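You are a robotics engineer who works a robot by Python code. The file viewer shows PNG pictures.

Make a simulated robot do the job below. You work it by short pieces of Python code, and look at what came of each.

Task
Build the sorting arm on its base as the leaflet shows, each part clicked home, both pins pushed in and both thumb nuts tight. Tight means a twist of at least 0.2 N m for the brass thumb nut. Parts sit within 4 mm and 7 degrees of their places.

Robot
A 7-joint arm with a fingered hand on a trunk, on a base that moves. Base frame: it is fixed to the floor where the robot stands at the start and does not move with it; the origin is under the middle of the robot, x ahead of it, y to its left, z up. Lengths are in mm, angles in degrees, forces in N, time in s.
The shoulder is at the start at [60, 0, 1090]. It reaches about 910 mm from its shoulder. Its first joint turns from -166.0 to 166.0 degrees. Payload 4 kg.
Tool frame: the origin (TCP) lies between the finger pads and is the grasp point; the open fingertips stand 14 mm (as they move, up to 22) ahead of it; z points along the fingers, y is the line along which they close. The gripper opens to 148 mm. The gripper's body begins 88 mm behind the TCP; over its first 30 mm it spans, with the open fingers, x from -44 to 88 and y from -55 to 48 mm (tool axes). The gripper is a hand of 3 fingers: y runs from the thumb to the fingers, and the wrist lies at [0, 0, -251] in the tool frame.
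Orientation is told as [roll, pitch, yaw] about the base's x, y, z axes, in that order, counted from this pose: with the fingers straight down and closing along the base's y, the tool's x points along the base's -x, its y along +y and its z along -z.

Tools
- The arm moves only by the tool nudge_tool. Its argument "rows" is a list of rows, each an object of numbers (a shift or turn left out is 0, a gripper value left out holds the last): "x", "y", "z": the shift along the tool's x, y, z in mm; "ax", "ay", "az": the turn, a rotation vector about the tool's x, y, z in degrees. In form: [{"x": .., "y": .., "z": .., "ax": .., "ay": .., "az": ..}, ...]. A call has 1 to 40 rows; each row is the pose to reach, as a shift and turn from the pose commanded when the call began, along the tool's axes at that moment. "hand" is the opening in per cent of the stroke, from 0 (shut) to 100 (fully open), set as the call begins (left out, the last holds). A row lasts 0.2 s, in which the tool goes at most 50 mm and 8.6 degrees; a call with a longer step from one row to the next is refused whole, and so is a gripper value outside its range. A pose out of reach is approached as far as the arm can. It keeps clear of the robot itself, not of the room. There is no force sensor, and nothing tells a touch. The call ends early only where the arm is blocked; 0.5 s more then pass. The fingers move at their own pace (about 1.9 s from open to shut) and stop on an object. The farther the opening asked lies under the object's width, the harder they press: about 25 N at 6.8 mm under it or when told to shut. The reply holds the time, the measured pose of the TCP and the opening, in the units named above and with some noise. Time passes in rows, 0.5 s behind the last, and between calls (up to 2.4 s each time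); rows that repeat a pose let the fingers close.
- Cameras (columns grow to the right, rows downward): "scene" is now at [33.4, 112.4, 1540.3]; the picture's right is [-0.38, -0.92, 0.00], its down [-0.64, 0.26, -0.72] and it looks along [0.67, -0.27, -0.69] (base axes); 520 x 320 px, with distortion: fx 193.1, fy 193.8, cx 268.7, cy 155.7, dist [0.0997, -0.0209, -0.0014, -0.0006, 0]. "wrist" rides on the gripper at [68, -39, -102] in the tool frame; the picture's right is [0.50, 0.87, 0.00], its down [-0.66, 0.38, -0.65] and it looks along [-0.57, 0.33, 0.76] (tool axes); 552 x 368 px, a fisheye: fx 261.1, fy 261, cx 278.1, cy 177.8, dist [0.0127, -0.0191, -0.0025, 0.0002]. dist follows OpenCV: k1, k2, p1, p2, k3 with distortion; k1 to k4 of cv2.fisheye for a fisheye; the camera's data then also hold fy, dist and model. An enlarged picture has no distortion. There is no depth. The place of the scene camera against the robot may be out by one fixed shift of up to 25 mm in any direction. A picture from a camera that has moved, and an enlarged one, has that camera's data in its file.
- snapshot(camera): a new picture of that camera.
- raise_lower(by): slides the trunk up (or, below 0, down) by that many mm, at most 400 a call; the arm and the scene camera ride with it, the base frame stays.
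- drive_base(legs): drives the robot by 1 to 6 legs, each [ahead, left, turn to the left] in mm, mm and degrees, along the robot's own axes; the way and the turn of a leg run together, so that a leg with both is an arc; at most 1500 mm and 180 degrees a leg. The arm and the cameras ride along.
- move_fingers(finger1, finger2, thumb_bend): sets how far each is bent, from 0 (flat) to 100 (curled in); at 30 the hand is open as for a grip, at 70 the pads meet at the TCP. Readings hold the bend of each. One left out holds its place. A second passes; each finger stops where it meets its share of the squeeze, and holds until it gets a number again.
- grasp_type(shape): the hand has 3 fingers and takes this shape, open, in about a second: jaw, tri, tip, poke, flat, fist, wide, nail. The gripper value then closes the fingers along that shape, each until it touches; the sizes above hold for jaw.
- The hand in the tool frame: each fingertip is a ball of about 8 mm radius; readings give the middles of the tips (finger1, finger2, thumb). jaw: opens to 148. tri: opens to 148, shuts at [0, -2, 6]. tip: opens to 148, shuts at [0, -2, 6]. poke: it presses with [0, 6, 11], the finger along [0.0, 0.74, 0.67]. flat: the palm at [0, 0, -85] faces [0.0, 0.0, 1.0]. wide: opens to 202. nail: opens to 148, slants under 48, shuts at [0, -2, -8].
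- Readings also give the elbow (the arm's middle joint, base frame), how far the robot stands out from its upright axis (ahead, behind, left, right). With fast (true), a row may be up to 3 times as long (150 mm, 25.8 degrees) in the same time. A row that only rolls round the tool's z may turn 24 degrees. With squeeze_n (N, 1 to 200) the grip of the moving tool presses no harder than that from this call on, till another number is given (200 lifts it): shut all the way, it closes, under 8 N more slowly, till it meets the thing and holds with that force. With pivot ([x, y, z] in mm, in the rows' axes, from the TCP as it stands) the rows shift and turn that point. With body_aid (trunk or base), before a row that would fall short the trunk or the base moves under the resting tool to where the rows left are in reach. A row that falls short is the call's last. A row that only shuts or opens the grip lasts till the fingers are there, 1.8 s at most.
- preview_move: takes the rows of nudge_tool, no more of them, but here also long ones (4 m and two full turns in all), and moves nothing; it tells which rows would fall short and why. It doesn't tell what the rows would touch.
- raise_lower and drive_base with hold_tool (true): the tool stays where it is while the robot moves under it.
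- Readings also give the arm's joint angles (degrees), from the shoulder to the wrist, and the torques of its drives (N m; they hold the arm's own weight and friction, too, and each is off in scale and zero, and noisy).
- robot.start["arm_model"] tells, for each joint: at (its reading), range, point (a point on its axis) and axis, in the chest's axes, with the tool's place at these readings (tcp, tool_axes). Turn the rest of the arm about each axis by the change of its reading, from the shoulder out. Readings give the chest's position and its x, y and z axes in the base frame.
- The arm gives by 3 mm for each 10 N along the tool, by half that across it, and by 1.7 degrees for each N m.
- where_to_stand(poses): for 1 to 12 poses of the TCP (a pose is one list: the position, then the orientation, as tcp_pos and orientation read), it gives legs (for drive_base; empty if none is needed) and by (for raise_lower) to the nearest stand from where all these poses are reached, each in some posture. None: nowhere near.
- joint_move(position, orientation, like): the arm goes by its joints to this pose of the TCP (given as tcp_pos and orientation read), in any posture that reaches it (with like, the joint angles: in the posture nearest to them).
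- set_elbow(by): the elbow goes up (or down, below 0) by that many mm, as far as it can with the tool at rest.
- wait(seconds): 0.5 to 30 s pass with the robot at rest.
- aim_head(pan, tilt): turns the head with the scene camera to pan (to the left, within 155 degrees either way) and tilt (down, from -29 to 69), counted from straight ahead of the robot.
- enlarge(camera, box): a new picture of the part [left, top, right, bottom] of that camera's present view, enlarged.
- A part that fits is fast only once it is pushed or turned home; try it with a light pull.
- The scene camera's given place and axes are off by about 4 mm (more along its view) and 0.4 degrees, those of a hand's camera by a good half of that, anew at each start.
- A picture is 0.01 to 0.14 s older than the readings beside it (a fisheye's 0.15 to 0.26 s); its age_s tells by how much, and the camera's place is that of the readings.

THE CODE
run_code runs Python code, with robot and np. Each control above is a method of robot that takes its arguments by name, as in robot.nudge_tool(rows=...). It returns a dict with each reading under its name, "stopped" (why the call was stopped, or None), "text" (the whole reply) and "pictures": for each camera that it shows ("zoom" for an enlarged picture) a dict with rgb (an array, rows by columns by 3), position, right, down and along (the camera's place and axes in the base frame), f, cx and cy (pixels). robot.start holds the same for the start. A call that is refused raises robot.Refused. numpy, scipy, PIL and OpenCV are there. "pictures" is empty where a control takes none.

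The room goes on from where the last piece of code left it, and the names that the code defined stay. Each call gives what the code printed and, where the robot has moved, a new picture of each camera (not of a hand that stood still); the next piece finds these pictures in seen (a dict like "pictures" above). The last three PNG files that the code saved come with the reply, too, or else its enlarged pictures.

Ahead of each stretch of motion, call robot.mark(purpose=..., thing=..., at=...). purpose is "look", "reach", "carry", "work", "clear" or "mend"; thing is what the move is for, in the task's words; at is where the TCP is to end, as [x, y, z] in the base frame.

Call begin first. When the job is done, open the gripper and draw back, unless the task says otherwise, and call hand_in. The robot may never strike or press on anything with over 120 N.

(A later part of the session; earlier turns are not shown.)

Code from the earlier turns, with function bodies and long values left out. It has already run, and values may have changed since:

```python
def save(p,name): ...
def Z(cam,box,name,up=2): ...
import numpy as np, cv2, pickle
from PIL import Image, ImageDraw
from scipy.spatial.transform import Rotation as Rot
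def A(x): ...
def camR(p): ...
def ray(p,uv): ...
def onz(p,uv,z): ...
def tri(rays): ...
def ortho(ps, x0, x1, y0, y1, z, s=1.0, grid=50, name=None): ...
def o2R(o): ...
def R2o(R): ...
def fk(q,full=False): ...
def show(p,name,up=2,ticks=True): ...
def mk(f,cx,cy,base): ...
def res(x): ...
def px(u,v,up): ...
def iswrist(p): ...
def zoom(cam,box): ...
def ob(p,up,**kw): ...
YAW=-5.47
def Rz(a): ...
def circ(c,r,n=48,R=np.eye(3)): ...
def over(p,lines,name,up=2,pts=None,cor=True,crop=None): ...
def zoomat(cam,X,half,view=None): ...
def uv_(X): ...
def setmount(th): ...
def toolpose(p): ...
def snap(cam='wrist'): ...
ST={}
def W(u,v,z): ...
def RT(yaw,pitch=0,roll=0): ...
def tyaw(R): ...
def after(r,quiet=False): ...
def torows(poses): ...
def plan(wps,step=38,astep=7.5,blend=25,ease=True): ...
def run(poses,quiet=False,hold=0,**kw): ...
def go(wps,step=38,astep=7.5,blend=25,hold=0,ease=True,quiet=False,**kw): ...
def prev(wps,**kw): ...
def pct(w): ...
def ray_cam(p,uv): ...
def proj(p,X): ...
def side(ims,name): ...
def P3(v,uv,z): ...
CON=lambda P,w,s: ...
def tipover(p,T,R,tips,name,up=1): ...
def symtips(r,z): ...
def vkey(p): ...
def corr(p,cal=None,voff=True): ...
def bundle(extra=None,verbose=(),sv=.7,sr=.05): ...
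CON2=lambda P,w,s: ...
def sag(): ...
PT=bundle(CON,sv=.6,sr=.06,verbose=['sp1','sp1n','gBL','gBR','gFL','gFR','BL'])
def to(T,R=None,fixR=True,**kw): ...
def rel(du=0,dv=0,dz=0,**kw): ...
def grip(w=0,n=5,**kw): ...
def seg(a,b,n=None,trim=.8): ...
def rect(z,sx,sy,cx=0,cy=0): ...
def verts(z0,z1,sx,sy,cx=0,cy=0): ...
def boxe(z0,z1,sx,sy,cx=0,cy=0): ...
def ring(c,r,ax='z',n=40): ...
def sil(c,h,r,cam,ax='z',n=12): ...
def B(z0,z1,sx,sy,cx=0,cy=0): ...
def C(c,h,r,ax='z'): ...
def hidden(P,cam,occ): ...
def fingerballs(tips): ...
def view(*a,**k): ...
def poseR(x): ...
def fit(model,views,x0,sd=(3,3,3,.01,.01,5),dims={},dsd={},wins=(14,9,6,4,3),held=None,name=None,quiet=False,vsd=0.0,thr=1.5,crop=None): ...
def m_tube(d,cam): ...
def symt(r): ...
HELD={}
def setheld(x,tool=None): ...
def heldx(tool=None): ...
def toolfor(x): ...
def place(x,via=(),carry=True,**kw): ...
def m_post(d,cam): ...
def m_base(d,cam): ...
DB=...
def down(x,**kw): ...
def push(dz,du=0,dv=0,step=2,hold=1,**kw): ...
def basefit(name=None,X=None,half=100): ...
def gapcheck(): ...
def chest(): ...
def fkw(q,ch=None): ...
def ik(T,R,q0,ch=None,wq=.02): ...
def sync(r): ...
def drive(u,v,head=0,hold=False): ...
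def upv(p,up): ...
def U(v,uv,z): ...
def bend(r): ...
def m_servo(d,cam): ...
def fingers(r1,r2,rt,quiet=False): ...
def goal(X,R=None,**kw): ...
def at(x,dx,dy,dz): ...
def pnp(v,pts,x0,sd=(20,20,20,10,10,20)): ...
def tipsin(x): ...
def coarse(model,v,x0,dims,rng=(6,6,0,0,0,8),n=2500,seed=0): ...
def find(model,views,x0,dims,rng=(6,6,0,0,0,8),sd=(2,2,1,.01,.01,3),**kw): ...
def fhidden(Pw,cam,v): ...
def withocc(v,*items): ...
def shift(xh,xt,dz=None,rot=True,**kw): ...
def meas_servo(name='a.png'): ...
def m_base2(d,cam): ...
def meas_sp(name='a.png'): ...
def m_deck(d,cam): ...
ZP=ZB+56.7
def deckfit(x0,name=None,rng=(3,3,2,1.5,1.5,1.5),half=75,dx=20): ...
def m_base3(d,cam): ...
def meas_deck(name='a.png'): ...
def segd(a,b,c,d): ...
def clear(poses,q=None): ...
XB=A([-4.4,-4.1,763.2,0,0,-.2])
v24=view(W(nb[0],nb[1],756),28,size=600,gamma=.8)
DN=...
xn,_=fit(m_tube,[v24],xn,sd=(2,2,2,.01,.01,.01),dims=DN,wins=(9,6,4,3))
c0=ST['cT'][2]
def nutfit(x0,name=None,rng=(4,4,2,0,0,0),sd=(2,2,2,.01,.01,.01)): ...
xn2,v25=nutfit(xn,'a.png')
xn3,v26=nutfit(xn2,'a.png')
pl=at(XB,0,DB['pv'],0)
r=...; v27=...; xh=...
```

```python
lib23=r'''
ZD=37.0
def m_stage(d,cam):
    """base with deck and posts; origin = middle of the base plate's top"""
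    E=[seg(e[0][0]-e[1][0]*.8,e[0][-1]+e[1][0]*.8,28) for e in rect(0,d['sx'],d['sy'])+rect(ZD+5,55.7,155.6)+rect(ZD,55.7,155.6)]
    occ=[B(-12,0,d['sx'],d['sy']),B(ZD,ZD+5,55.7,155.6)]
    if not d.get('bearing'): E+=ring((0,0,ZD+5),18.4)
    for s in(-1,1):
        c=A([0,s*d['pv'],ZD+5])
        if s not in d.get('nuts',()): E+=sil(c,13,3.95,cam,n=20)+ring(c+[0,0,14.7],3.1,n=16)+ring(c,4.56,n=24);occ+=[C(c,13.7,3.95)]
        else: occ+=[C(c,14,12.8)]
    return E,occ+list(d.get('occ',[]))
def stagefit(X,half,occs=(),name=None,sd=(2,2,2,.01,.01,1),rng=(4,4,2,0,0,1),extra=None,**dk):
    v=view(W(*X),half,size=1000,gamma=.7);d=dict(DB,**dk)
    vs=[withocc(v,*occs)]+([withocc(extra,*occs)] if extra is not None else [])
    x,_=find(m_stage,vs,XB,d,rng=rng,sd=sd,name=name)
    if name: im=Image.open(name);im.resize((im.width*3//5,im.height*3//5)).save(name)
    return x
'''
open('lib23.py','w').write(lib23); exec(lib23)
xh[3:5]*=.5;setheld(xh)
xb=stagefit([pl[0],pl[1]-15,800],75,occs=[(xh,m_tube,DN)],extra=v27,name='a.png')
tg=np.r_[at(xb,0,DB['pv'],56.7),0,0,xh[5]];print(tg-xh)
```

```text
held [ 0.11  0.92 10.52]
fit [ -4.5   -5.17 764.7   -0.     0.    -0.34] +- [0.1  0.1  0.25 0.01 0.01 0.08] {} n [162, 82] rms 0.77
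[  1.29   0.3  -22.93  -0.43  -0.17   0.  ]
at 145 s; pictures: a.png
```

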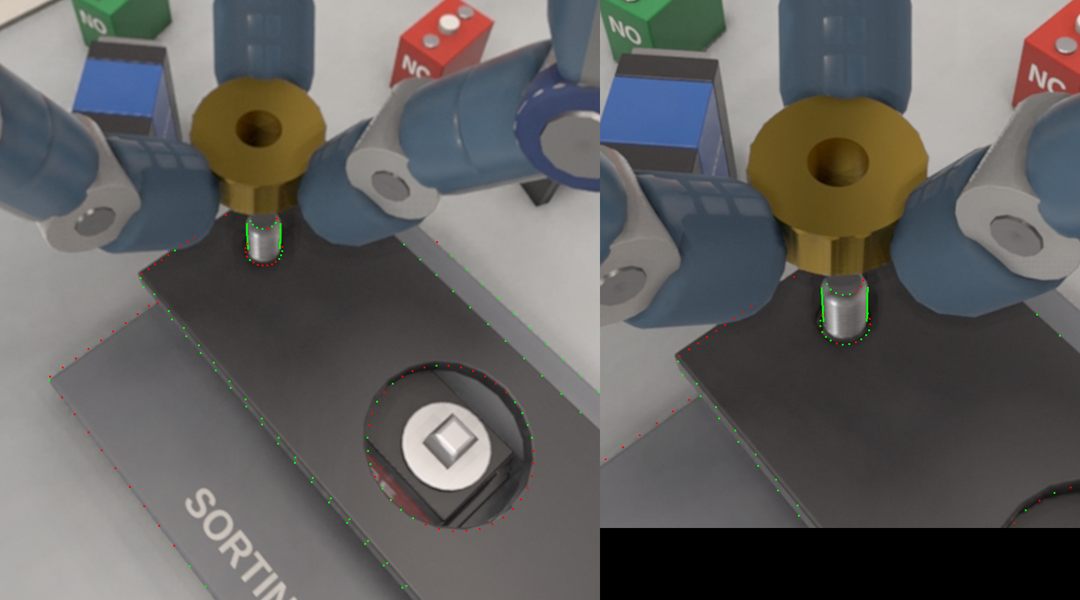

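```python
ZD=37.6
r=shift(xh,tg,dz=6,rot=False,step=6,hold=2)
def meas_nut(s,name='a.png',**dk):
    p=at(XB,0,s*DB['pv'],0);h=heldx()
    v=view(W(p[0],p[1],h[2]-8),40,size=800,gamma=.7,asp=1.1)
    xh,_=fit(m_tube,[v],h,sd=(1,1,1,1,1,.01),dims=DN,wins=(14,9,6,4,3),quiet=True)
    xb=stagefit([p[0],p[1]-s*10,800],75,occs=[(xh,m_tube,DN)],extra=v,name=name,**dk)
    tg=np.r_[at(xb,0,s*DB['pv'],56.7),0,0,xh[5]];print('nut-post',(xh-tg)[:5],'tool-post',uv_(ST['T'])-tg[:3],'cmd z',round(ST['cT'][2],2),'tq',ST['r']['joint torques']);return xh,tg
xh,tg=meas_nut(1)
```

```text
t146 uvz [ -2.24  57.56 835.85] rpy [ 0.94 -0.75 19.89] err [ 0.16 -1.5  -1.32] [-0.17  0.27  0.02] w 23.3 q [  74   48   28  112  -40   30 -128] elb [-176  124 1353] chest z 1150.4
fit [ -4.93  -3.85 763.57  -0.     0.    -0.36] +- [0.1  0.1  0.24 0.01 0.01 0.1 ] {} n [113, 29] rms 0.8
nut-post [ 1.99 -1.63  5.11  0.8   0.33] tool-post [ 2.29 -2.65 15.58] cmd z 837.17 tq [-0.3, -16.58, 3.09, -2.83, 0.02, -0.04, 0.04]
at 146 s; pictures: scene, wrist, a.png
```

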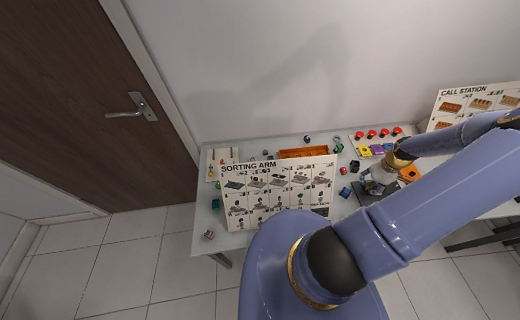

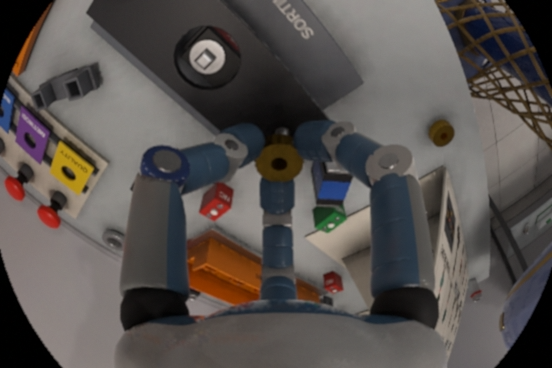

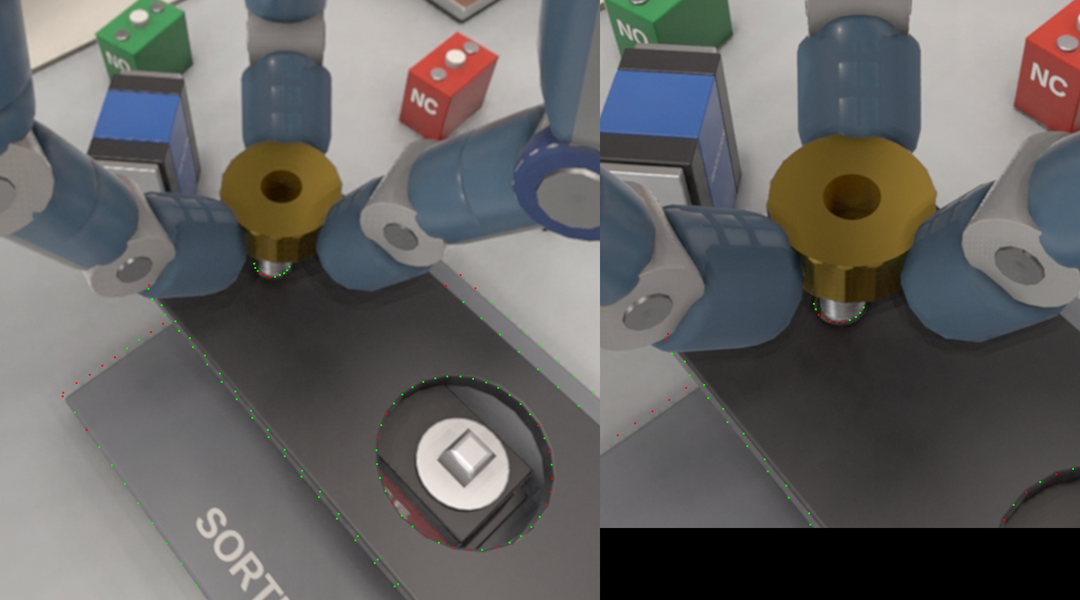

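```python
setheld(xh)
r=rel(-1.5,1.2,-1.5,hold=2)
xh,tg=meas_nut(1)
```

```text
held [ 0.07  0.89 10.49]
t147 uvz [ -4.43  58.98 835.26] rpy [ 0.91 -0.94 19.88] err [-0.54 -1.27 -0.41] [-0.14  0.08  0.02] w 22.7 q [  74   48   27  112  -40   30 -128] elb [-179  125 1352] chest z 1150.4
fit [ -5.46  -4.4  765.2   -0.     0.    -0.36] +- [0.1  0.09 0.21 0.01 0.01 0.1 ] {} n [109, 27] rms 0.77
nut-post [ 0.02  0.3   2.75  0.96 -0.14] tool-post [ 0.63 -0.68 13.37] cmd z 835.67 tq [-0.21, -16.16, 3.27, -2.94, 0.02, 0.02, -0.02]
at 147 s; pictures: scene, wrist, a.png
```

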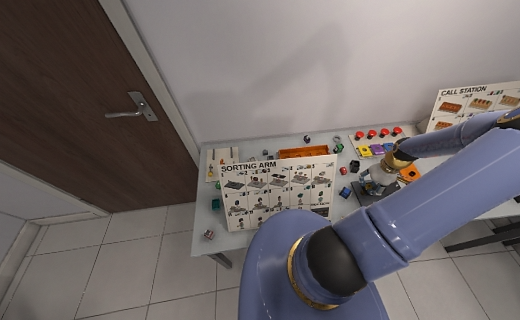

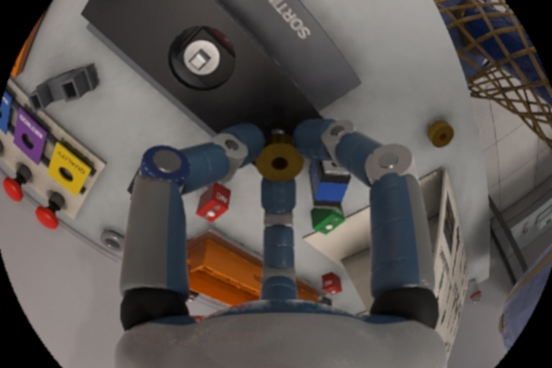

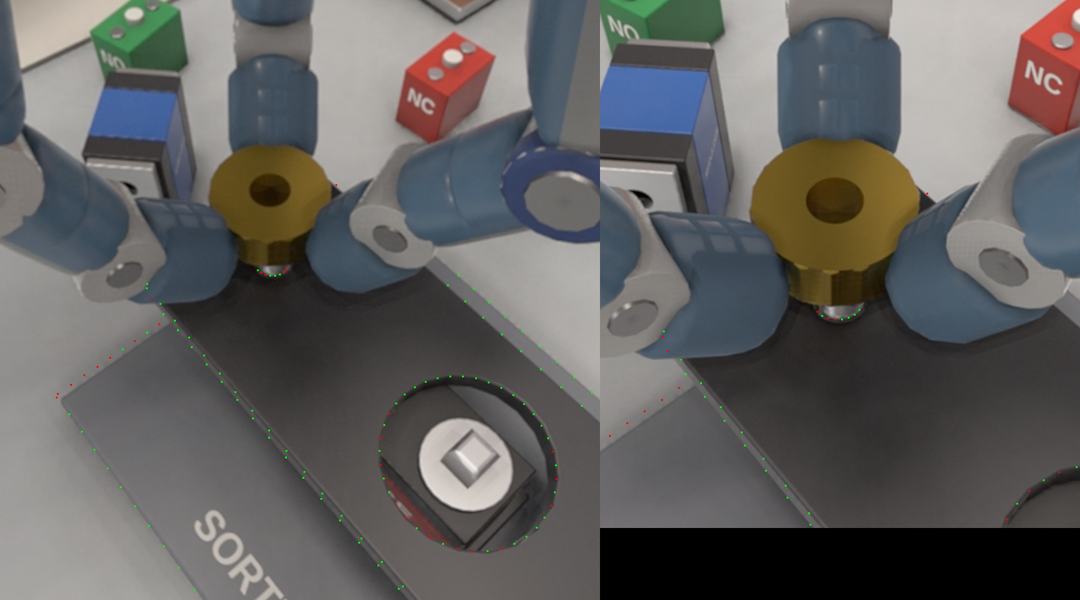

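```python
setheld(xh)
r=rel(0,0,-4,step=1.5,hold=1)
xh,tg=meas_nut(1);Image.open('a.png').crop((600,100,1080,450)).save('a.png')
```

```text
held [ 0.41  0.96 10.63]
t148 uvz [ -3.42  59.66 831.19] rpy [ 0.88 -0.98 19.89] err [ 0.48 -0.6  -0.48] [-0.15  0.03  0.02] w 22.7 q [  74   48   27  112  -41   30 -128] elb [-174  125 1351] chest z 1150.4
fit [ -4.49  -3.61 764.38  -0.    -0.    -0.3 ] +- [0.12 0.1  0.26 0.01 0.01 0.11] {} n [96, 20] rms 0.71
nut-post [ 0.17  0.15 -0.36  0.85 -0.45] tool-post [ 0.74 -0.8  10.11] cmd z 831.67 tq [-0.38, -16.65, 3.2, -2.71, 0.03, -0.02, 0.01]
at 149 s; pictures: scene, wrist, a.png
```

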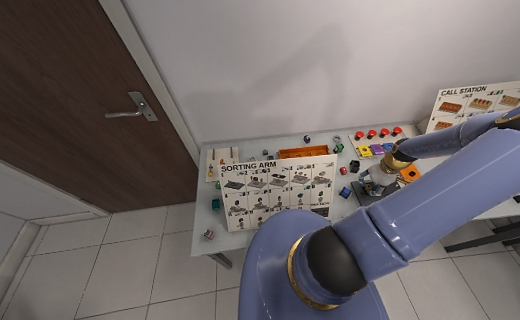

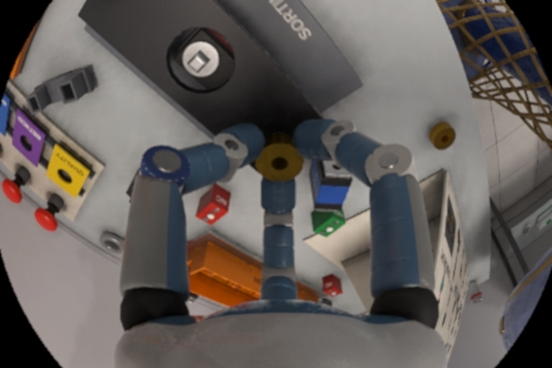

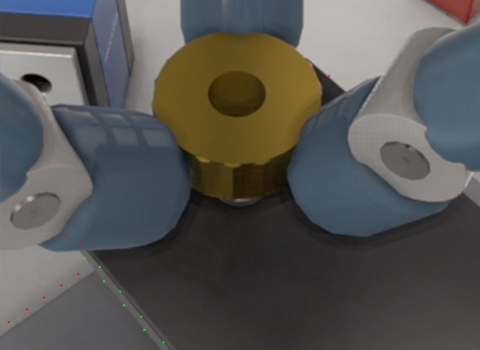

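```python
setheld(xh)
r=rel(0,0,-4,step=1.5,hold=1)
xh,tg=meas_nut(1);Image.open('a.png').crop((600,100,1080,450)).save('a.png');print('free level',ST['cT'][2]-(ST['T'][2]-tg[2]))
```

```text
held [ 0.39  0.93 10.48]
t150 uvz [ -3.26  59.11 827.36] rpy [ 0.93 -0.93 19.87] err [ 0.63 -1.15 -0.31] [-0.12  0.1   0.  ] w 22.7 q [  74   49   26  112  -41   29 -128] elb [-174  125 1347] chest z 1150.4
fit [ -4.56  -3.68 764.7   -0.     0.    -0.34] +- [0.11 0.1  0.24 0.01 0.01 0.12] {} n [97, 21] rms 0.74
nut-post [ 0.53 -0.32 -4.96  0.3  -0.08] tool-post [ 0.92 -1.28  5.96] cmd z 827.67 tq [-1.05, -16.66, 3.33, -3.03, 0.04, -0.11, 0.06]
free level 821.7095426484628
at 150 s; pictures: scene, wrist, a.png
```

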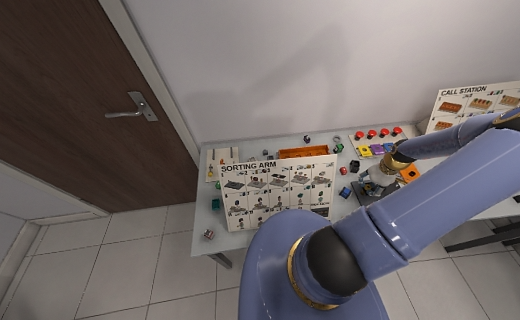

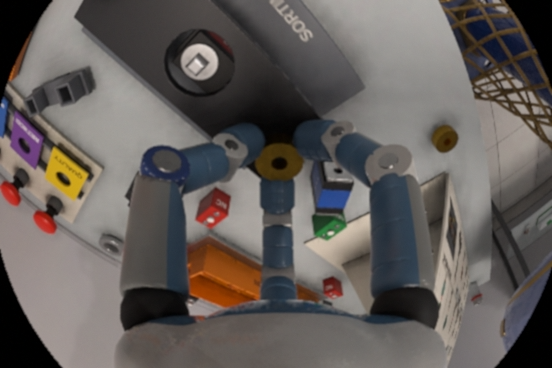

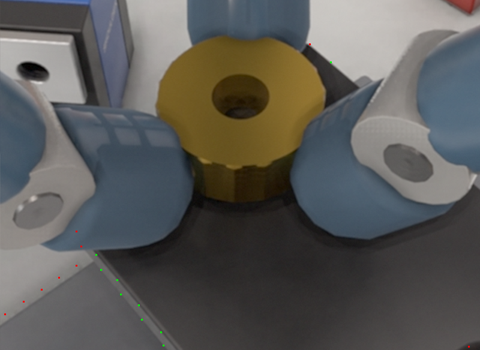

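```python
setheld(xh)
r=rel(-.2,.2,-3.5,step=1.5,hold=1)
xh,tg=meas_nut(1);Image.open('a.png').crop((600,100,1080,450)).save('a.png');print('free level',ST['cT'][2]-(ST['T'][2]-tg[2]))
```

```text
held [ 0.22  0.86 10.93]
t151 uvz [ -2.57  57.78 825.03] rpy [ 0.84 -0.87 19.95] err [ 1.52 -2.68  0.86] [-0.22  0.13  0.08] w 22.9 q [  73   49   26  112  -41   29 -128] elb [-174  125 1347] chest z 1150.5
fit [ -3.16  -5.4  762.79  -0.    -0.     0.15] +- [0.1  0.11 0.2  0.01 0.01 0.11] {} n [91, 23] rms 0.9
nut-post [ 0.52  0.39 -4.75 -0.41  0.1 ] tool-post [ 0.76 -0.89  5.53] cmd z 824.17 tq [-0.2, -14.56, 2.68, -2.38, -0.04, -0.19, 0.02]
free level 818.6349736864357
at 151 s; pictures: scene, wrist, a.png
```

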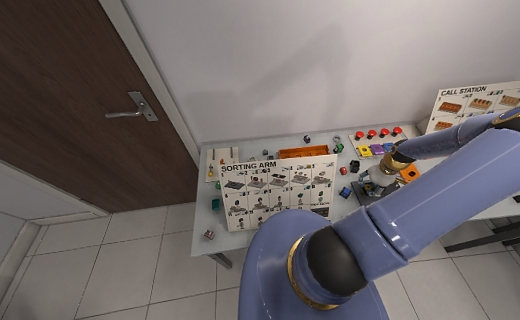

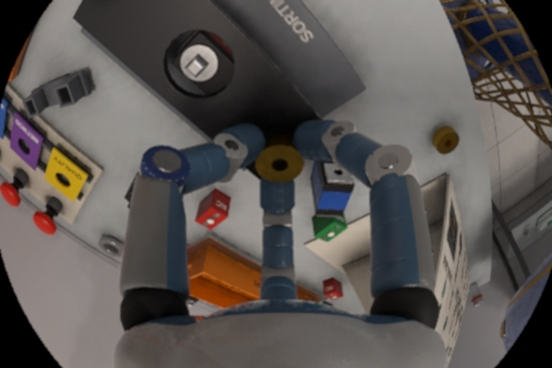

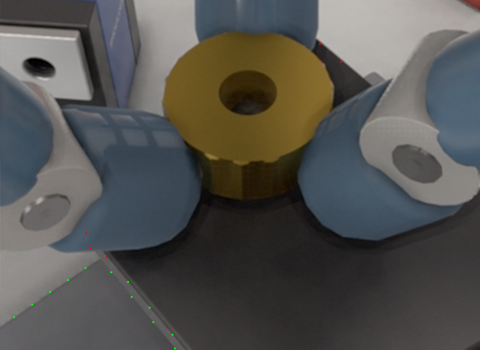

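```python
lib24=r'''
def twist(deg,dz=0,step=23,hold=0,quiet=False,**kw):
    """roll about the tool's z (plus = clockwise from above), sinking by dz"""
    n=int(np.ceil(abs(deg)/step));rows=[dict(az=round(deg*(i+1)/n,3),z=round(dz*(i+1)/n,3)) for i in range(n)];rows+=[rows[-1]]*hold
    r=robot.nudge_tool(rows=rows,**kw);ST['cT']=ST['cT']+ST['cR']@A([0,0,dz]);ST['cR']=ST['cR']@Rz(deg);after(r,True)
    if not quiet: print('t%.0f'%r['clock'],'yaw',round(tyaw(ST['R'])[2],1),'lag',round(ST['er'][2],2),'err',ST['e'],'J7',r['joint angles'][6],'tq',r['joint torques'][1],r['joint torques'][6],'w',r['grip_width'],'tips',r['fingertips'],r.get("joints allow a turn about the tool's z of"))
    return r
'''
open('lib24.py','w').write(lib24); exec(lib24)
robot.mark(purpose='work',thing='brass thumb nut',at=list(ST['T']-[0,0,6]))
setheld(xh)
r=go([(ST['cT']+Rz(YAW)@A([-.5,.6,1.2]),RT(12))],hold=0)
r=twist(115,dz=.4)
xh,tg=meas_nut(1);Image.open('a.png').crop((0,0,600,600)).save('a.png');print('free level',ST['cT'][2]-(ST['T'][2]-tg[2]))
```

```text
held [-0.06  1.13 10.3 ]
t152 uvz [ -2.88  58.99 826.08] rpy [-0.2  -0.18 12.14] err [ 1.71 -2.07  0.71] [-0.16 -0.22  0.14] w 23.4 q [  70   48   23  113  -40   27 -120] elb [-162  131 1352] chest z 1150.4
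t153 yaw -103.2 lag -0.19 err [ 0.81 -0.39 -0.64] J7 -39.6 tq -15.44 0.03 w 24.6 tips [[15.7, 7.9, 4.4], [-14.5, 9.2, 5.6], [0.7, -16.9, 4.9]] [260.0, -190.0]
fit [ -4.11  -0.05 764.47   0.    -0.    -1.74] +- [0.17 0.23 0.31 0.01 0.01 0.16] {} n [51, 34] rms 0.78
nut-post [-0.92 -3.01 -6.49  1.17  0.25] tool-post [-1.61 -3.31  3.16] cmd z 824.97 tq [-0.24, -15.44, 0.4, -2.28, 0.11, -0.03, 0.03]
free level 821.80552926543
at 153 s; pictures: scene, wrist, a.png
```

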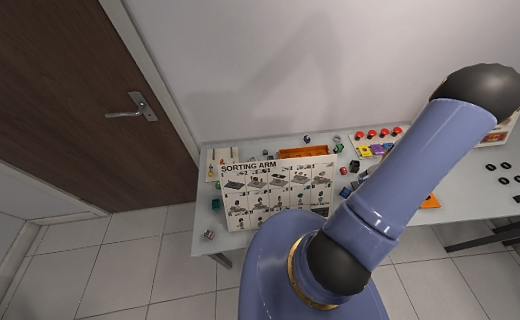

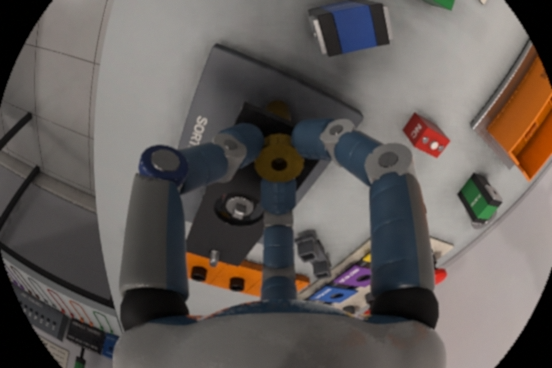

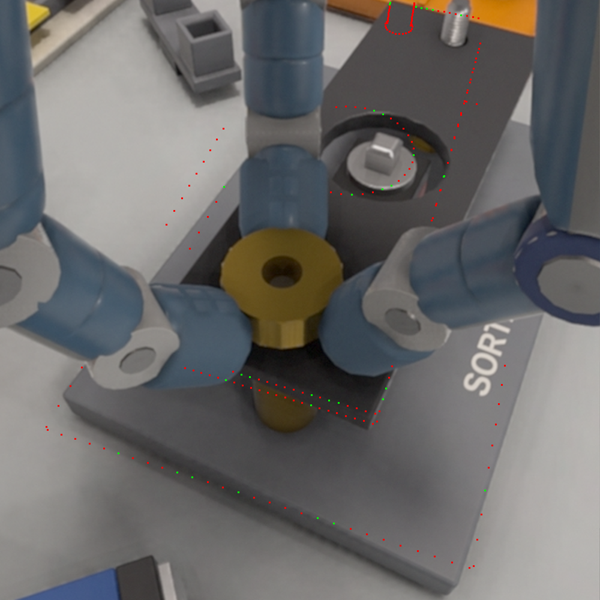

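```python
r=after(robot.wait(seconds=.5))
xh,tg=meas_nut(1);Image.open('a.png').crop((0,0,600,600)).save('a.png');print('free level',ST['cT'][2]-(ST['T'][2]-tg[2]))
```

```text
t154 uvz [ -5.79  60.78 824.85] rpy [   0.26    0.19 -102.98] err [-1.19 -0.27 -0.12] [ 0.13 -0.3   0.01] w 24.2 q [ 51  45   0 113   2  22 -40] elb [-102  176 1363] chest z 1150.4
fit [ -5.47  -2.56 763.34   0.     0.    -0.2 ] +- [0.05 0.1  0.13 0.01 0.01 0.06] {} n [194, 80] rms 0.78
nut-post [ 0.21 -0.38 -4.97  1.09  0.34] tool-post [-0.53 -0.72  4.81] cmd z 824.97 tq [-0.17, -15.68, 0.67, -2.96, -0.01, -0.13, 0.0]
free level 820.1579846129989
at 154 s; pictures: scene, wrist, a.png
```

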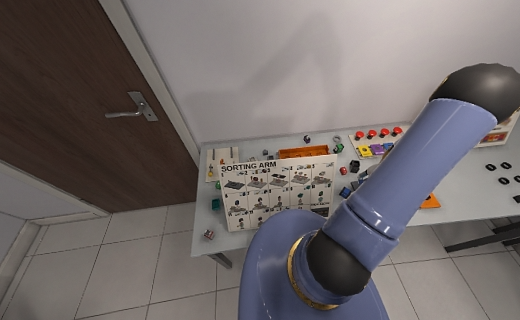

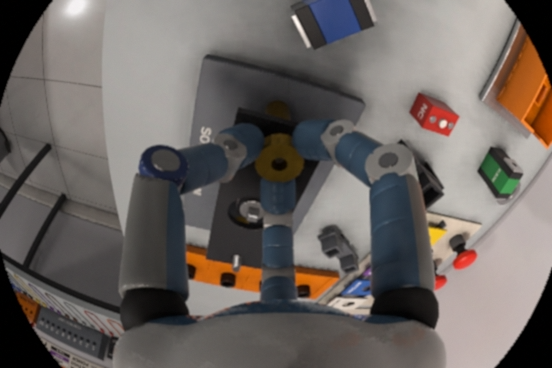

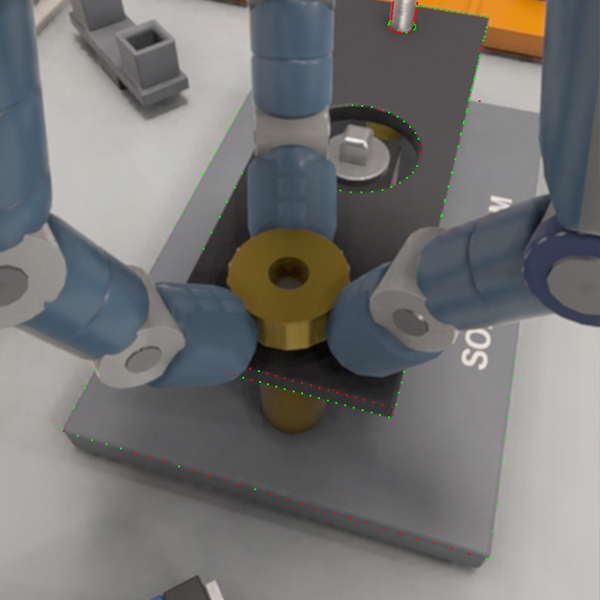

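```python
setheld(xh)
r=twist(235,dz=.8,hold=2)
xh,tg=meas_nut(1);Image.open('a.png').crop((0,0,600,600)).save('a.png');print('free level',ST['cT'][2]-(ST['T'][2]-tg[2]))
```

```text
held [0.47 0.61 9.79]
t156 yaw 21.7 lag -0.34 err [ 1.59 -0.88  0.09] J7 144.3 tq -13.83 0.09 w 24.4 tips [[15.4, 8.3, 5.6], [-16.1, 7.2, 4.8], [0.7, -16.9, 4.9]] [30.0, -360.0]
fit [ -5.55  -3.42 763.79  -0.     0.    -2.03] +- [0.09 0.09 0.2  0.01 0.01 0.1 ] {} n [99, 23] rms 0.79
nut-post [ 0.37 -0.2  -6.14 -0.91  0.28] tool-post [ 0.28 -0.43  3.77] cmd z 824.17 tq [0.78, -13.83, -4.15, -0.65, -0.55, -0.03, 0.09]
free level 820.4013233187335
at 156 s; pictures: scene, wrist, a.png
```

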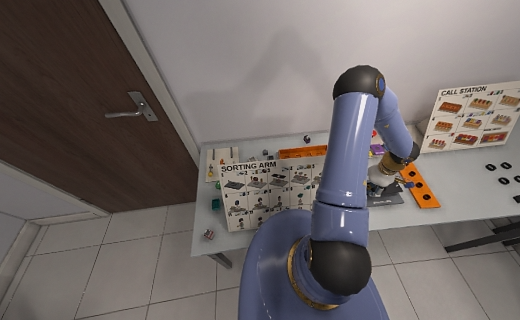

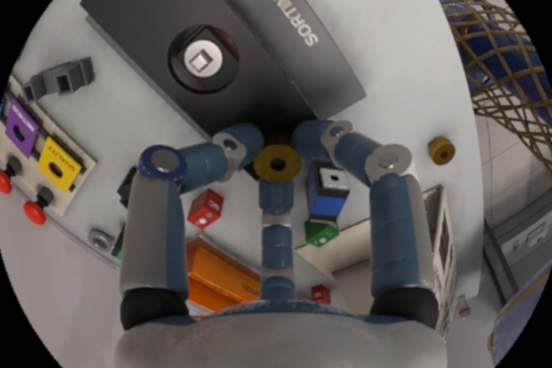

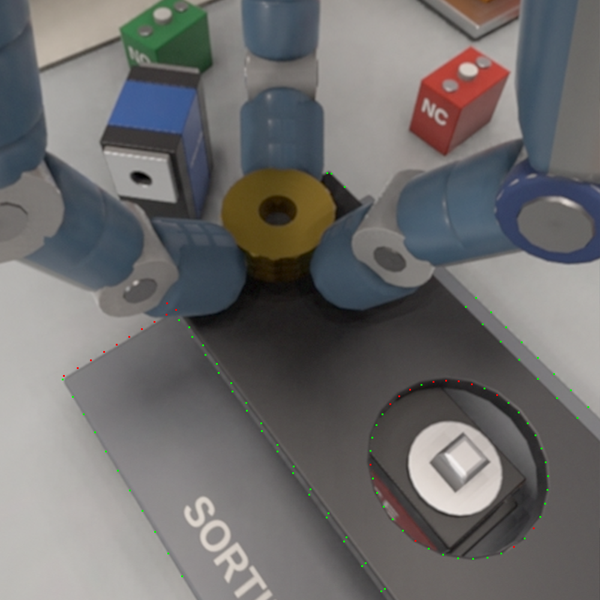

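```python
lib25=r'''
def roll(deg,dz=0,pre=0,post=0,step=23.5,dxy=(0,0),**kw):
    n=int(np.ceil(abs(deg)/step));d=ST['cR'].T@Rz(YAW)@A([dxy[0],dxy[1],-dz])
    rows=[dict(az=0)]*pre+[dict(az=round(deg*(i+1)/n,3),x=round(d[0]*(i+1)/n,3),y=round(d[1]*(i+1)/n,3),z=round(d[2]*(i+1)/n,3)) for i in range(n)];rows+=[rows[-1]]*post
    r=robot.nudge_tool(rows=rows,**kw);ST['cT']=ST['cT']+ST['cR']@d;ST['cR']=ST['cR']@Rz(deg);after(r,True)
    print('t%.0f'%r['clock'],'yaw',round(tyaw(ST['R'])[2],1),'lag',round(ST['er'][2],2),'J7',r['joint angles'][6],'tq2',r['joint torques'][1],'tq7',r['joint torques'][6],'w',r['grip_width'],r['fingertips'] if deg>0 else '',r.get("joints allow a turn about the tool's z of"))
    return r
'''
open('lib25.py','w').write(lib25); exec(lib25)
nz=(xh-tg)[2];LEVEL=821.7
r=roll(-360,dz=ST['cT'][2]-(LEVEL+nz+12.2),pre=2,hand=pct(38))
r=roll(360,dz=1.25,pre=3,post=3,hand=pct(11),squeeze_n=15)
HELD['t']=A([0,0,12.0]);HELD['R']=ST['R'].T@poseR(A([0,0,0,0,0,0]))
xh,tg=meas_nut(1);Image.open('a.png').crop((0,0,600,600)).save('a.png');print('free level',ST['cT'][2]-(ST['T'][2]-tg[2]))
```

```text
t162 yaw 22.1 lag 0.13 J7 -127.1 tq2 -16.34 tq7 0.04 w 39.0  [360.0, -60.0]
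t167 yaw 21.9 lag -0.05 J7 144.1 tq2 -16.19 tq7 0.02 w 26.1 [[15.0, 8.2, 5.4], [-16.2, 8.7, 4.6], [-0.7, -18.1, 5.2]] [30.0, -360.0]
fit [ -4.66  -3.61 763.75  -0.     0.    -0.16] +- [0.09 0.09 0.19 0.01 0.01 0.1 ] {} n [93, 23] rms 0.66
nut-post [ 0.51  0.05 -7.8  -0.27 -0.09] tool-post [0.06 0.28 4.55] cmd z 826.51 tq [-0.22, -16.19, -4.3, -2.22, 0.13, -0.16, 0.02]
free level 821.9566468157287
at 167 s; pictures: scene, wrist, a.png
```

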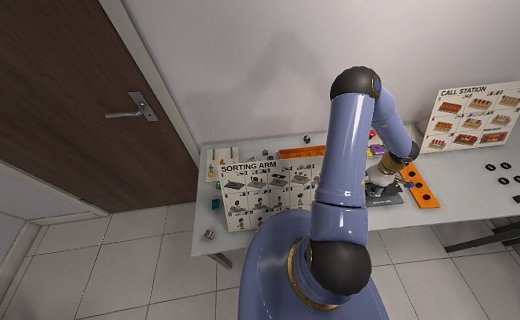

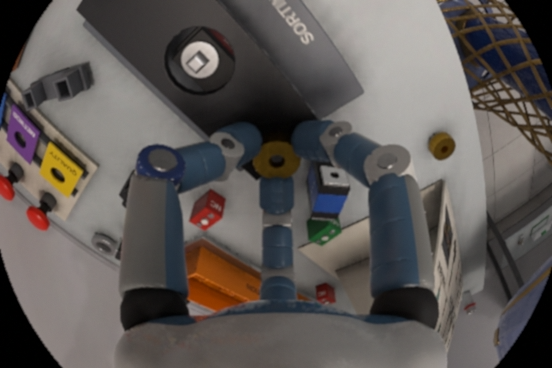

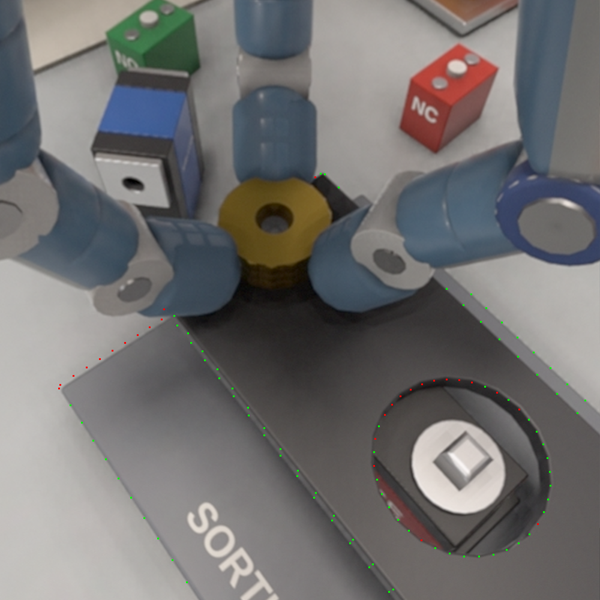

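```python
def stroke(s,nz,deg=360,sq=15,back=None,dxy=(0,0),**dk):
    r=roll(-(back or deg),dz=ST['cT'][2]-(LEVEL+nz+12.3),pre=2,hand=pct(38),dxy=dxy)
    r=roll(deg,dz=1.3*deg/360,pre=3,post=3,hand=pct(11),squeeze_n=sq)
    HELD['t']=A([0,0,12.2]);HELD['R']=ST['R'].T@poseR(A([0,0,0,0,0,0]))
    xh,tg=meas_nut(s,**dk);Image.open('a.png').crop((0,0,600,600)).save('a.png');print('free level',ST['cT'][2]-(ST['T'][2]-tg[2]))
    return (xh-tg)[2],r['joint torques'][6]
nz=(xh-tg)[2]
for i in range(3):
    nz2,tq=stroke(1,nz)
    adv=nz-nz2;nz=nz2
    if abs(tq)>.14 or adv<.5: break
```

```text
t172 yaw 22.1 lag 0.13 J7 -127.0 tq2 -16.07 tq7 0.06 w 37.9  [360.0, -60.0]
t177 yaw 22.1 lag 0.11 J7 143.5 tq2 -17.06 tq7 -0.01 w 24.2 [[16.6, 8.3, 5.0], [-16.0, 8.0, 5.6], [-0.1, -17.7, 4.5]] [30.0, -360.0]
fit [ -4.51  -3.97 763.22  -0.     0.    -0.12] +- [0.09 0.09 0.18 0.01 0.01 0.1 ] {} n [100, 32] rms 0.8
nut-post [ 0.76  0.29 -9.25 -0.3  -0.07] tool-post [0.25 0.04 2.6 ] cmd z 824.9 tq [-0.22, -17.06, -5.08, -3.14, 0.36, -0.24, -0.01]
free level 822.3025460435846
t182 yaw 22.3 lag 0.34 J7 -127.9 tq2 -15.66 tq7 -0.02 w 37.8  [360.0, -60.0]
t187 yaw 21.5 lag -0.52 J7 143.8 tq2 -15.6 tq7 0.03 w 19.6 [[16.8, 8.6, 6.4], [-14.8, 9.6, 5.4], [0.7, -18.2, 5.9]] [30.0, -360.0]
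fit [ -4.85  -5.08 764.57   0.     0.    -0.17] +- [0.09 0.11 0.18 0.01 0.01 0.09] {} n [110, 42] rms 0.82
nut-post [ 0.6   0.67 -9.9  -0.49 -0.13] tool-post [0.75 0.74 2.96] cmd z 823.45 tq [-1.71, -15.6, -2.95, -2.11, 0.13, 0.75, 0.03]
free level 820.4826584498886
t193 yaw 22.1 lag 0.08 J7 -128.4 tq2 -16.58 tq7 0.08 w 38.6  [360.0, -60.0]
t198 yaw 21.8 lag -0.22 J7 144.6 tq2 -10.62 tq7 0.05 w 21.5 [[-1.4, 13.4, -0.6], [-12.4, 2.4, 2.9], [0.1, -17.6, 4.9]] [30.0, -360.0]
fit [ -4.19  -2.63 764.67  -0.    -0.    -0.26] +- [0.07 0.08 0.14 0.01 0.01 0.08] {} n [111, 37] rms 0.7
nut-post [ 3.71  3.17 -8.46 -0.09 -0.17] tool-post [4.95 3.12 3.92] cmd z 822.8 tq [4.37, -10.62, -8.53, 1.15, -1.51, -2.35, 0.05]
free level 818.8781275362803
at 198 s; pictures: scene, wrist, a.png
```

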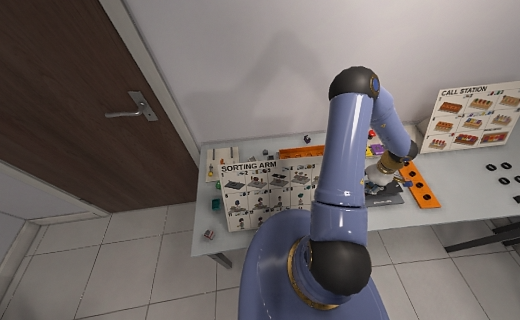

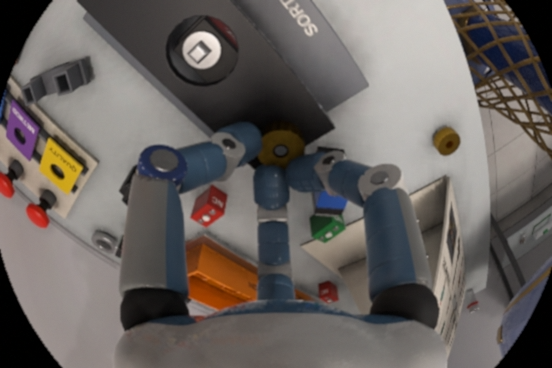

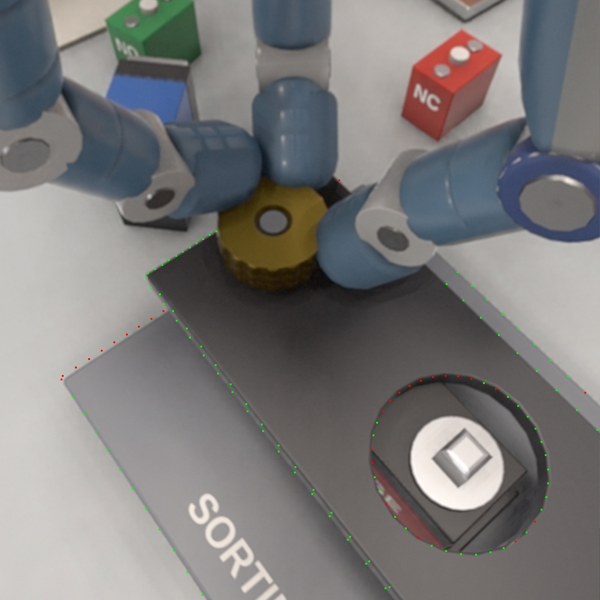

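```python
r=roll(-120,dz=ST['cT'][2]-(LEVEL-10+12.0),pre=3,post=3,hand=pct(38));print(r['fingertips'])
HELD['t']=A([0,0,12.0]);HELD['R']=ST['R'].T@poseR(A([0,0,0,0,0,0]))
xh,tg=meas_nut(1);Image.open('a.png').crop((0,0,600,600)).save('a.png');print('free level',ST['cT'][2]-(ST['T'][2]-tg[2]))
def tqs(n=12):
    return A([robot.snapshot(camera='wrist').get('joint torques',[np.nan]*7) for _ in range(n)])
print(robot.snapshot(camera='wrist').keys())
```

```text
t201 yaw 142.1 lag 0.09 J7 37.9 tq2 -15.53 tq7 0.05 w 38.6  [150.0, -300.0]
[[22.6, 14.8, 5.6], [-23.0, 13.3, 5.8], [-0.1, -27.3, 6.2]]
fit [ -3.22  -4.07 763.94  -0.    -0.    -0.3 ] +- [0.14 0.06 0.23 0.01 0.01 0.11] {} n [106, 59] rms 0.76
nut-post [-0.08 -0.41 -9.78  0.69 -0.46] tool-post [0.61 0.96 3.54] cmd z 823.7 tq [-0.29, -15.53, -2.51, -2.86, 0.13, 0.03, 0.05]
free level 820.16006961577
dict_keys(['stopped', 'text', 'taken', 'pictures'])
at 201 s; pictures: scene, wrist, a.png
```

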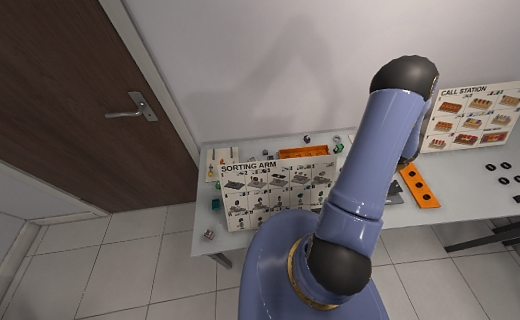

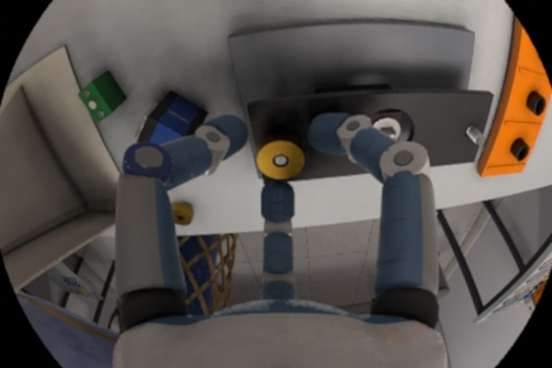

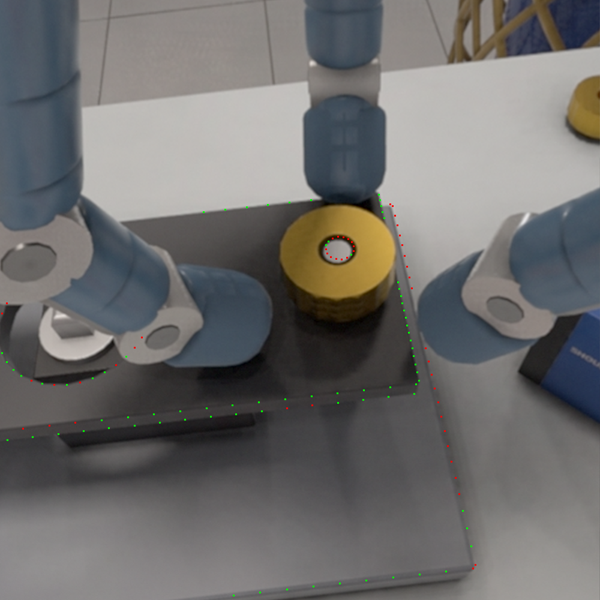

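```python
def tiplag(r):
    t=A(r['fingertips']);a=np.degrees(np.arctan2(t[:,1],t[:,0]))-A([30,150,-90]);return ((a+180)%360-180).round(0),np.hypot(t[:,0],t[:,1]).round(1)
r=go([(ST['cT']+Rz(YAW)@A([-.4,-.6,-1.3]),ST['cR'])],hold=6,hand=0,squeeze_n=25);print(tiplag(r),r['joint torques'])
imgs=[]
for i in range(4):
    r=roll(10,post=1);print('    ',tiplag(r),r['joint torques'])
    imgs.append(view(W(pl[0],pl[1],816),22,size=380,gamma=.7))
    if r['joint torques'][6]>.42 or np.abs(tiplag(r)[0]).max()>32: break
side(imgs,'a.png')
```

```text
t203 uvz [ -4.06  60.5  822.14] rpy [ -0.2    0.19 142.06] err [ 0.93  0.04 -0.26] [ 0.04 -0.27  0.06] w 22.6 q [ 29  50 -28 113  47  29  38] elb [ -32  237 1346] chest z 1151.8
(array([ 4.,  4., -1.]), array([20.1, 17.1, 17.5])) [-0.09, -17.28, -2.96, -4.14, 0.25, -0.59, 0.04]
t204 yaw 131.9 lag -0.08 J7 45.6 tq2 -17.04 tq7 0.02 w 22.4 [[17.2, 8.4, 4.9], [-13.2, 8.7, 5.2], [-0.3, -17.5, 5.4]] [140.0, -310.0]
     (array([-4., -3., -1.]), array([19.1, 15.8, 17.5])) [0.25, -17.04, -3.52, -3.99, 0.07, -0.61, 0.02]
t205 yaw 122.2 lag 0.24 J7 53.6 tq2 -17.65 tq7 0.11 w 22.1 [[16.8, 7.6, 5.3], [-13.0, 11.1, 5.3], [-0.3, -17.5, 5.4]] [130.0, -320.0]
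     (array([ -6., -10.,  -1.]), array([18.4, 17.1, 17.5])) [0.28, -17.65, -4.25, -4.08, 0.17, -0.72, 0.11]
t206 yaw 112.4 lag 0.37 J7 61.7 tq2 -16.68 tq7 0.31 w 22.1 [[17.9, 5.8, 4.5], [-12.4, 12.1, 5.2], [-0.3, -17.5, 5.4]] [120.0, -330.0]
     (array([-12., -14.,  -1.]), array([18.8, 17.3, 17.5])) [1.56, -16.68, -4.93, -2.86, 0.09, -0.82, 0.31]
t207 yaw 102.6 lag 0.64 J7 70.7 tq2 -16.99 tq7 0.47 w 22.3 [[16.4, 8.5, 5.6], [-14.9, 8.7, 5.4], [-0.3, -17.5, 5.4]] [110.0, -340.0]
     (array([-3., -0., -1.]), array([18.5, 17.3, 17.5])) [0.32, -16.99, -3.99, -2.32, 0.28, -0.01, 0.47]
at 207 s; pictures: scene, wrist, a.png
```

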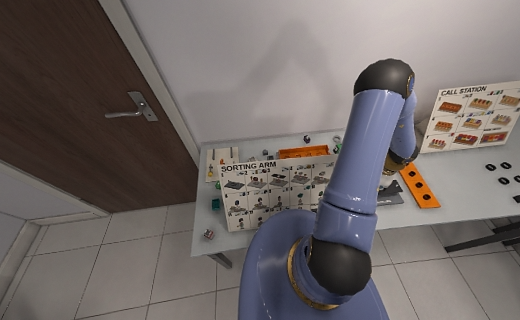

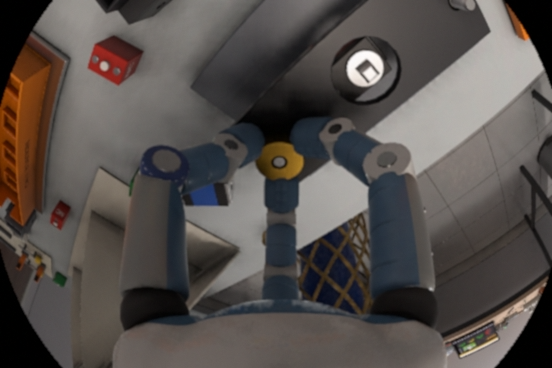

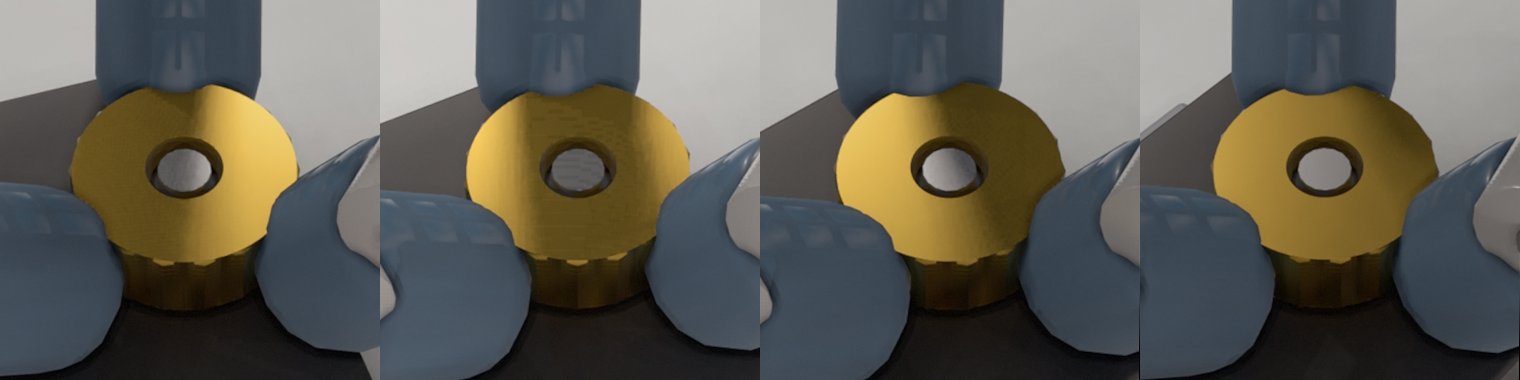

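```python
robot.mark(purpose='clear',thing='brass thumb nut',at=list(W(-4,60,865)))
r=grip(40,n=2)
na=uv_(PT['nutA'])+[-1.5,0,0]
robot.mark(purpose='reach',thing='second brass thumb nut',at=list(W(na[0],na[1],764)))
y0=tyaw(ST['cR'])[2];print(y0)
wps=[(ST['cT']+[0,0,40],RT(y0+20)),(W(-45,75,868),RT(y0+120)),(W(-85,110,860),RT(y0+220)),(W(na[0],na[1]-25,835),RT(50)),(W(na[0],na[1],795),RT(55))]
ps=plan(wps,astep=21,step=25,blend=10);print(len(ps));print(robot.preview_move(rows=torows(ps))['text']);clear(ps+plan([(W(na[0],na[1],763),RT(55))])[-1:])
```

```text
t208 uvz [ -3.29  64.41 828.56] rpy [  0.06   0.15 101.99] err [1.7  3.95 6.16] [-0.16  0.03 -0.01] w 40.2 q [ 21  52 -36 113  56  34  72] elb [ -11  266 1337] chest z 1152.3
   tips [[16.8, 9.8, 0.5], [-24.5, 14.2, 6.6], [0.1, -28.0, 6.1]] [66.0, 59.0, 60.0]
102.0
19
would fall short: row 11, 12, 13 (row 11: joint 7 at its end (1 is at the shoulder); short by 1.0 mm and 33.0 degrees; another posture of the arm reaches the last pose; with body_aid the robot looks for a place from which the rows are in reach)
fingertips at the last pose, as now bent (base frame): [[310.0, -431.0, 795.0], [333.0, -397.0, 789.0], [349.0, -442.0, 789.0]]
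gaps {'fore': 103, 'upper': 249, 'hand': 32, 'fing': -1, 'cam': 51} q end [  36.   52.  -15.  139.  -50.  -16. -141.]
at 209 s; pictures: scene, wrist
```

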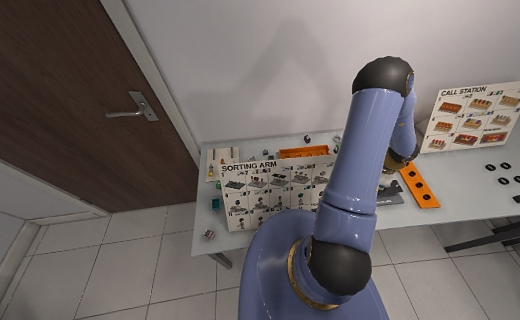

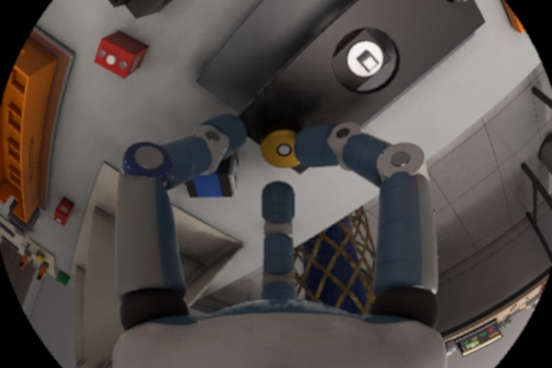

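```python
r=rel(0,0,42,step=20);print(r['fingertips'])
for yf in (45,30,15):
    wps=[(W(-10,62,868),RT(y0+110)),(W(-40,70,868),RT(y0+220)),(W(-85,120,855),RT(yf-10)),(W(na[0],na[1]-15,830),RT(yf)),(W(na[0],na[1],795),RT(yf)),(W(na[0],na[1],763),RT(yf))]
    ps=plan(wps,astep=21,step=25,blend=10);print(yf,len(ps),robot.preview_move(rows=torows(ps))['text'][:230])
```

```text
t210 uvz [ -4.03  60.69 864.17] rpy [ -0.11   0.13 101.98] err [ 0.96  0.23 -0.23] [-0.11 -0.14 -0.02] w 38.7 q [ 19  48 -40 114  52  38  75] elb [ -21  281 1356] chest z 1151.5
[[24.2, 14.9, 5.8], [-24.5, 14.2, 6.6], [0.1, -28.0, 6.1]]
45 21 would fall short: row 10, 11, 12, 13 (row 10: joint 7 at its end (1 is at the shoulder); short by 1.0 mm and 52.0 degrees; another posture of the arm reaches the last pose; with body_aid the robot looks for a place from which the 
30 20 would fall short: row 10, 11, 12 (row 10: joint 7 at its end (1 is at the shoulder); short by 2.0 mm and 49.0 degrees; another posture of the arm reaches the last pose; with body_aid the robot looks for a place from which the rows
15 20 would fall short: row 10, 11, 12 (row 10: joint 7 at its end (1 is at the shoulder); short by 1.0 mm and 49.0 degrees; another posture of the arm reaches the last pose; with body_aid the robot looks for a place from which the rows
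at 210 s; pictures: scene, wrist
```

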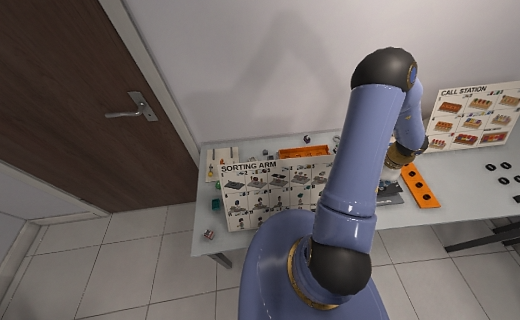

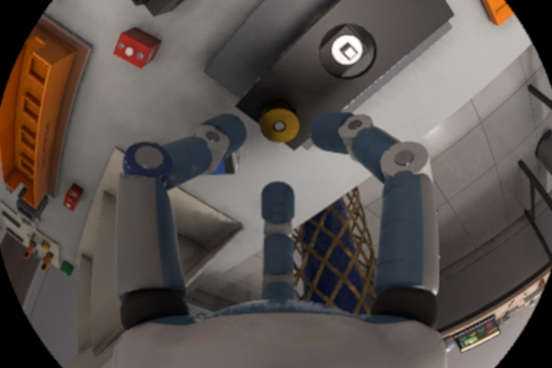

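```python
lib26=r'''
def torows(poses):
    rows=[];pv=np.zeros(3)
    for T,R in poses:
        d=ST['cR'].T@(T-ST['cT']);a=np.degrees(Rot.from_matrix(ST['cR'].T@R).as_rotvec());n=np.linalg.norm(a)
        if n>1e-6:
            c=[a/n*(n+360*k) for k in (-1,0,1)];a=min(c,key=lambda z:np.linalg.norm(z-pv))
        pv=a;rows.append(dict(zip(('x','y','z','ax','ay','az'),[round(float(x),3) for x in np.r_[d,a]])))
    return rows
'''
open('lib26.py','w').write(lib26); exec(lib26)
for yf in (50,40):
    wps=[(W(-10,62,868),RT(y0+110)),(W(-40,70,868),RT(y0+220)),(W(-85,120,855),RT(yf-10)),(W(na[0],na[1]-15,830),RT(yf)),(W(na[0],na[1],795),RT(yf)),(W(na[0],na[1],763),RT(yf))]
    ps=plan(wps,astep=21,step=25,blend=10);print(yf,len(ps),robot.preview_move(rows=torows(ps))['text'][:230])
```

```text
50 21 every row is in reach
fingertips at the last pose, as now bent (base frame): [[301.0, -431.0, 757.0], [336.0, -397.0, 757.0], [348.0, -444.0, 757.0]]
40 21 every row is in reach
fingertips at the last pose, as now bent (base frame): [[301.0, -426.0, 757.0], [340.0, -399.0, 757.0], [344.0, -447.0, 757.0]]
at 210 s; pictures: scene, wrist
```

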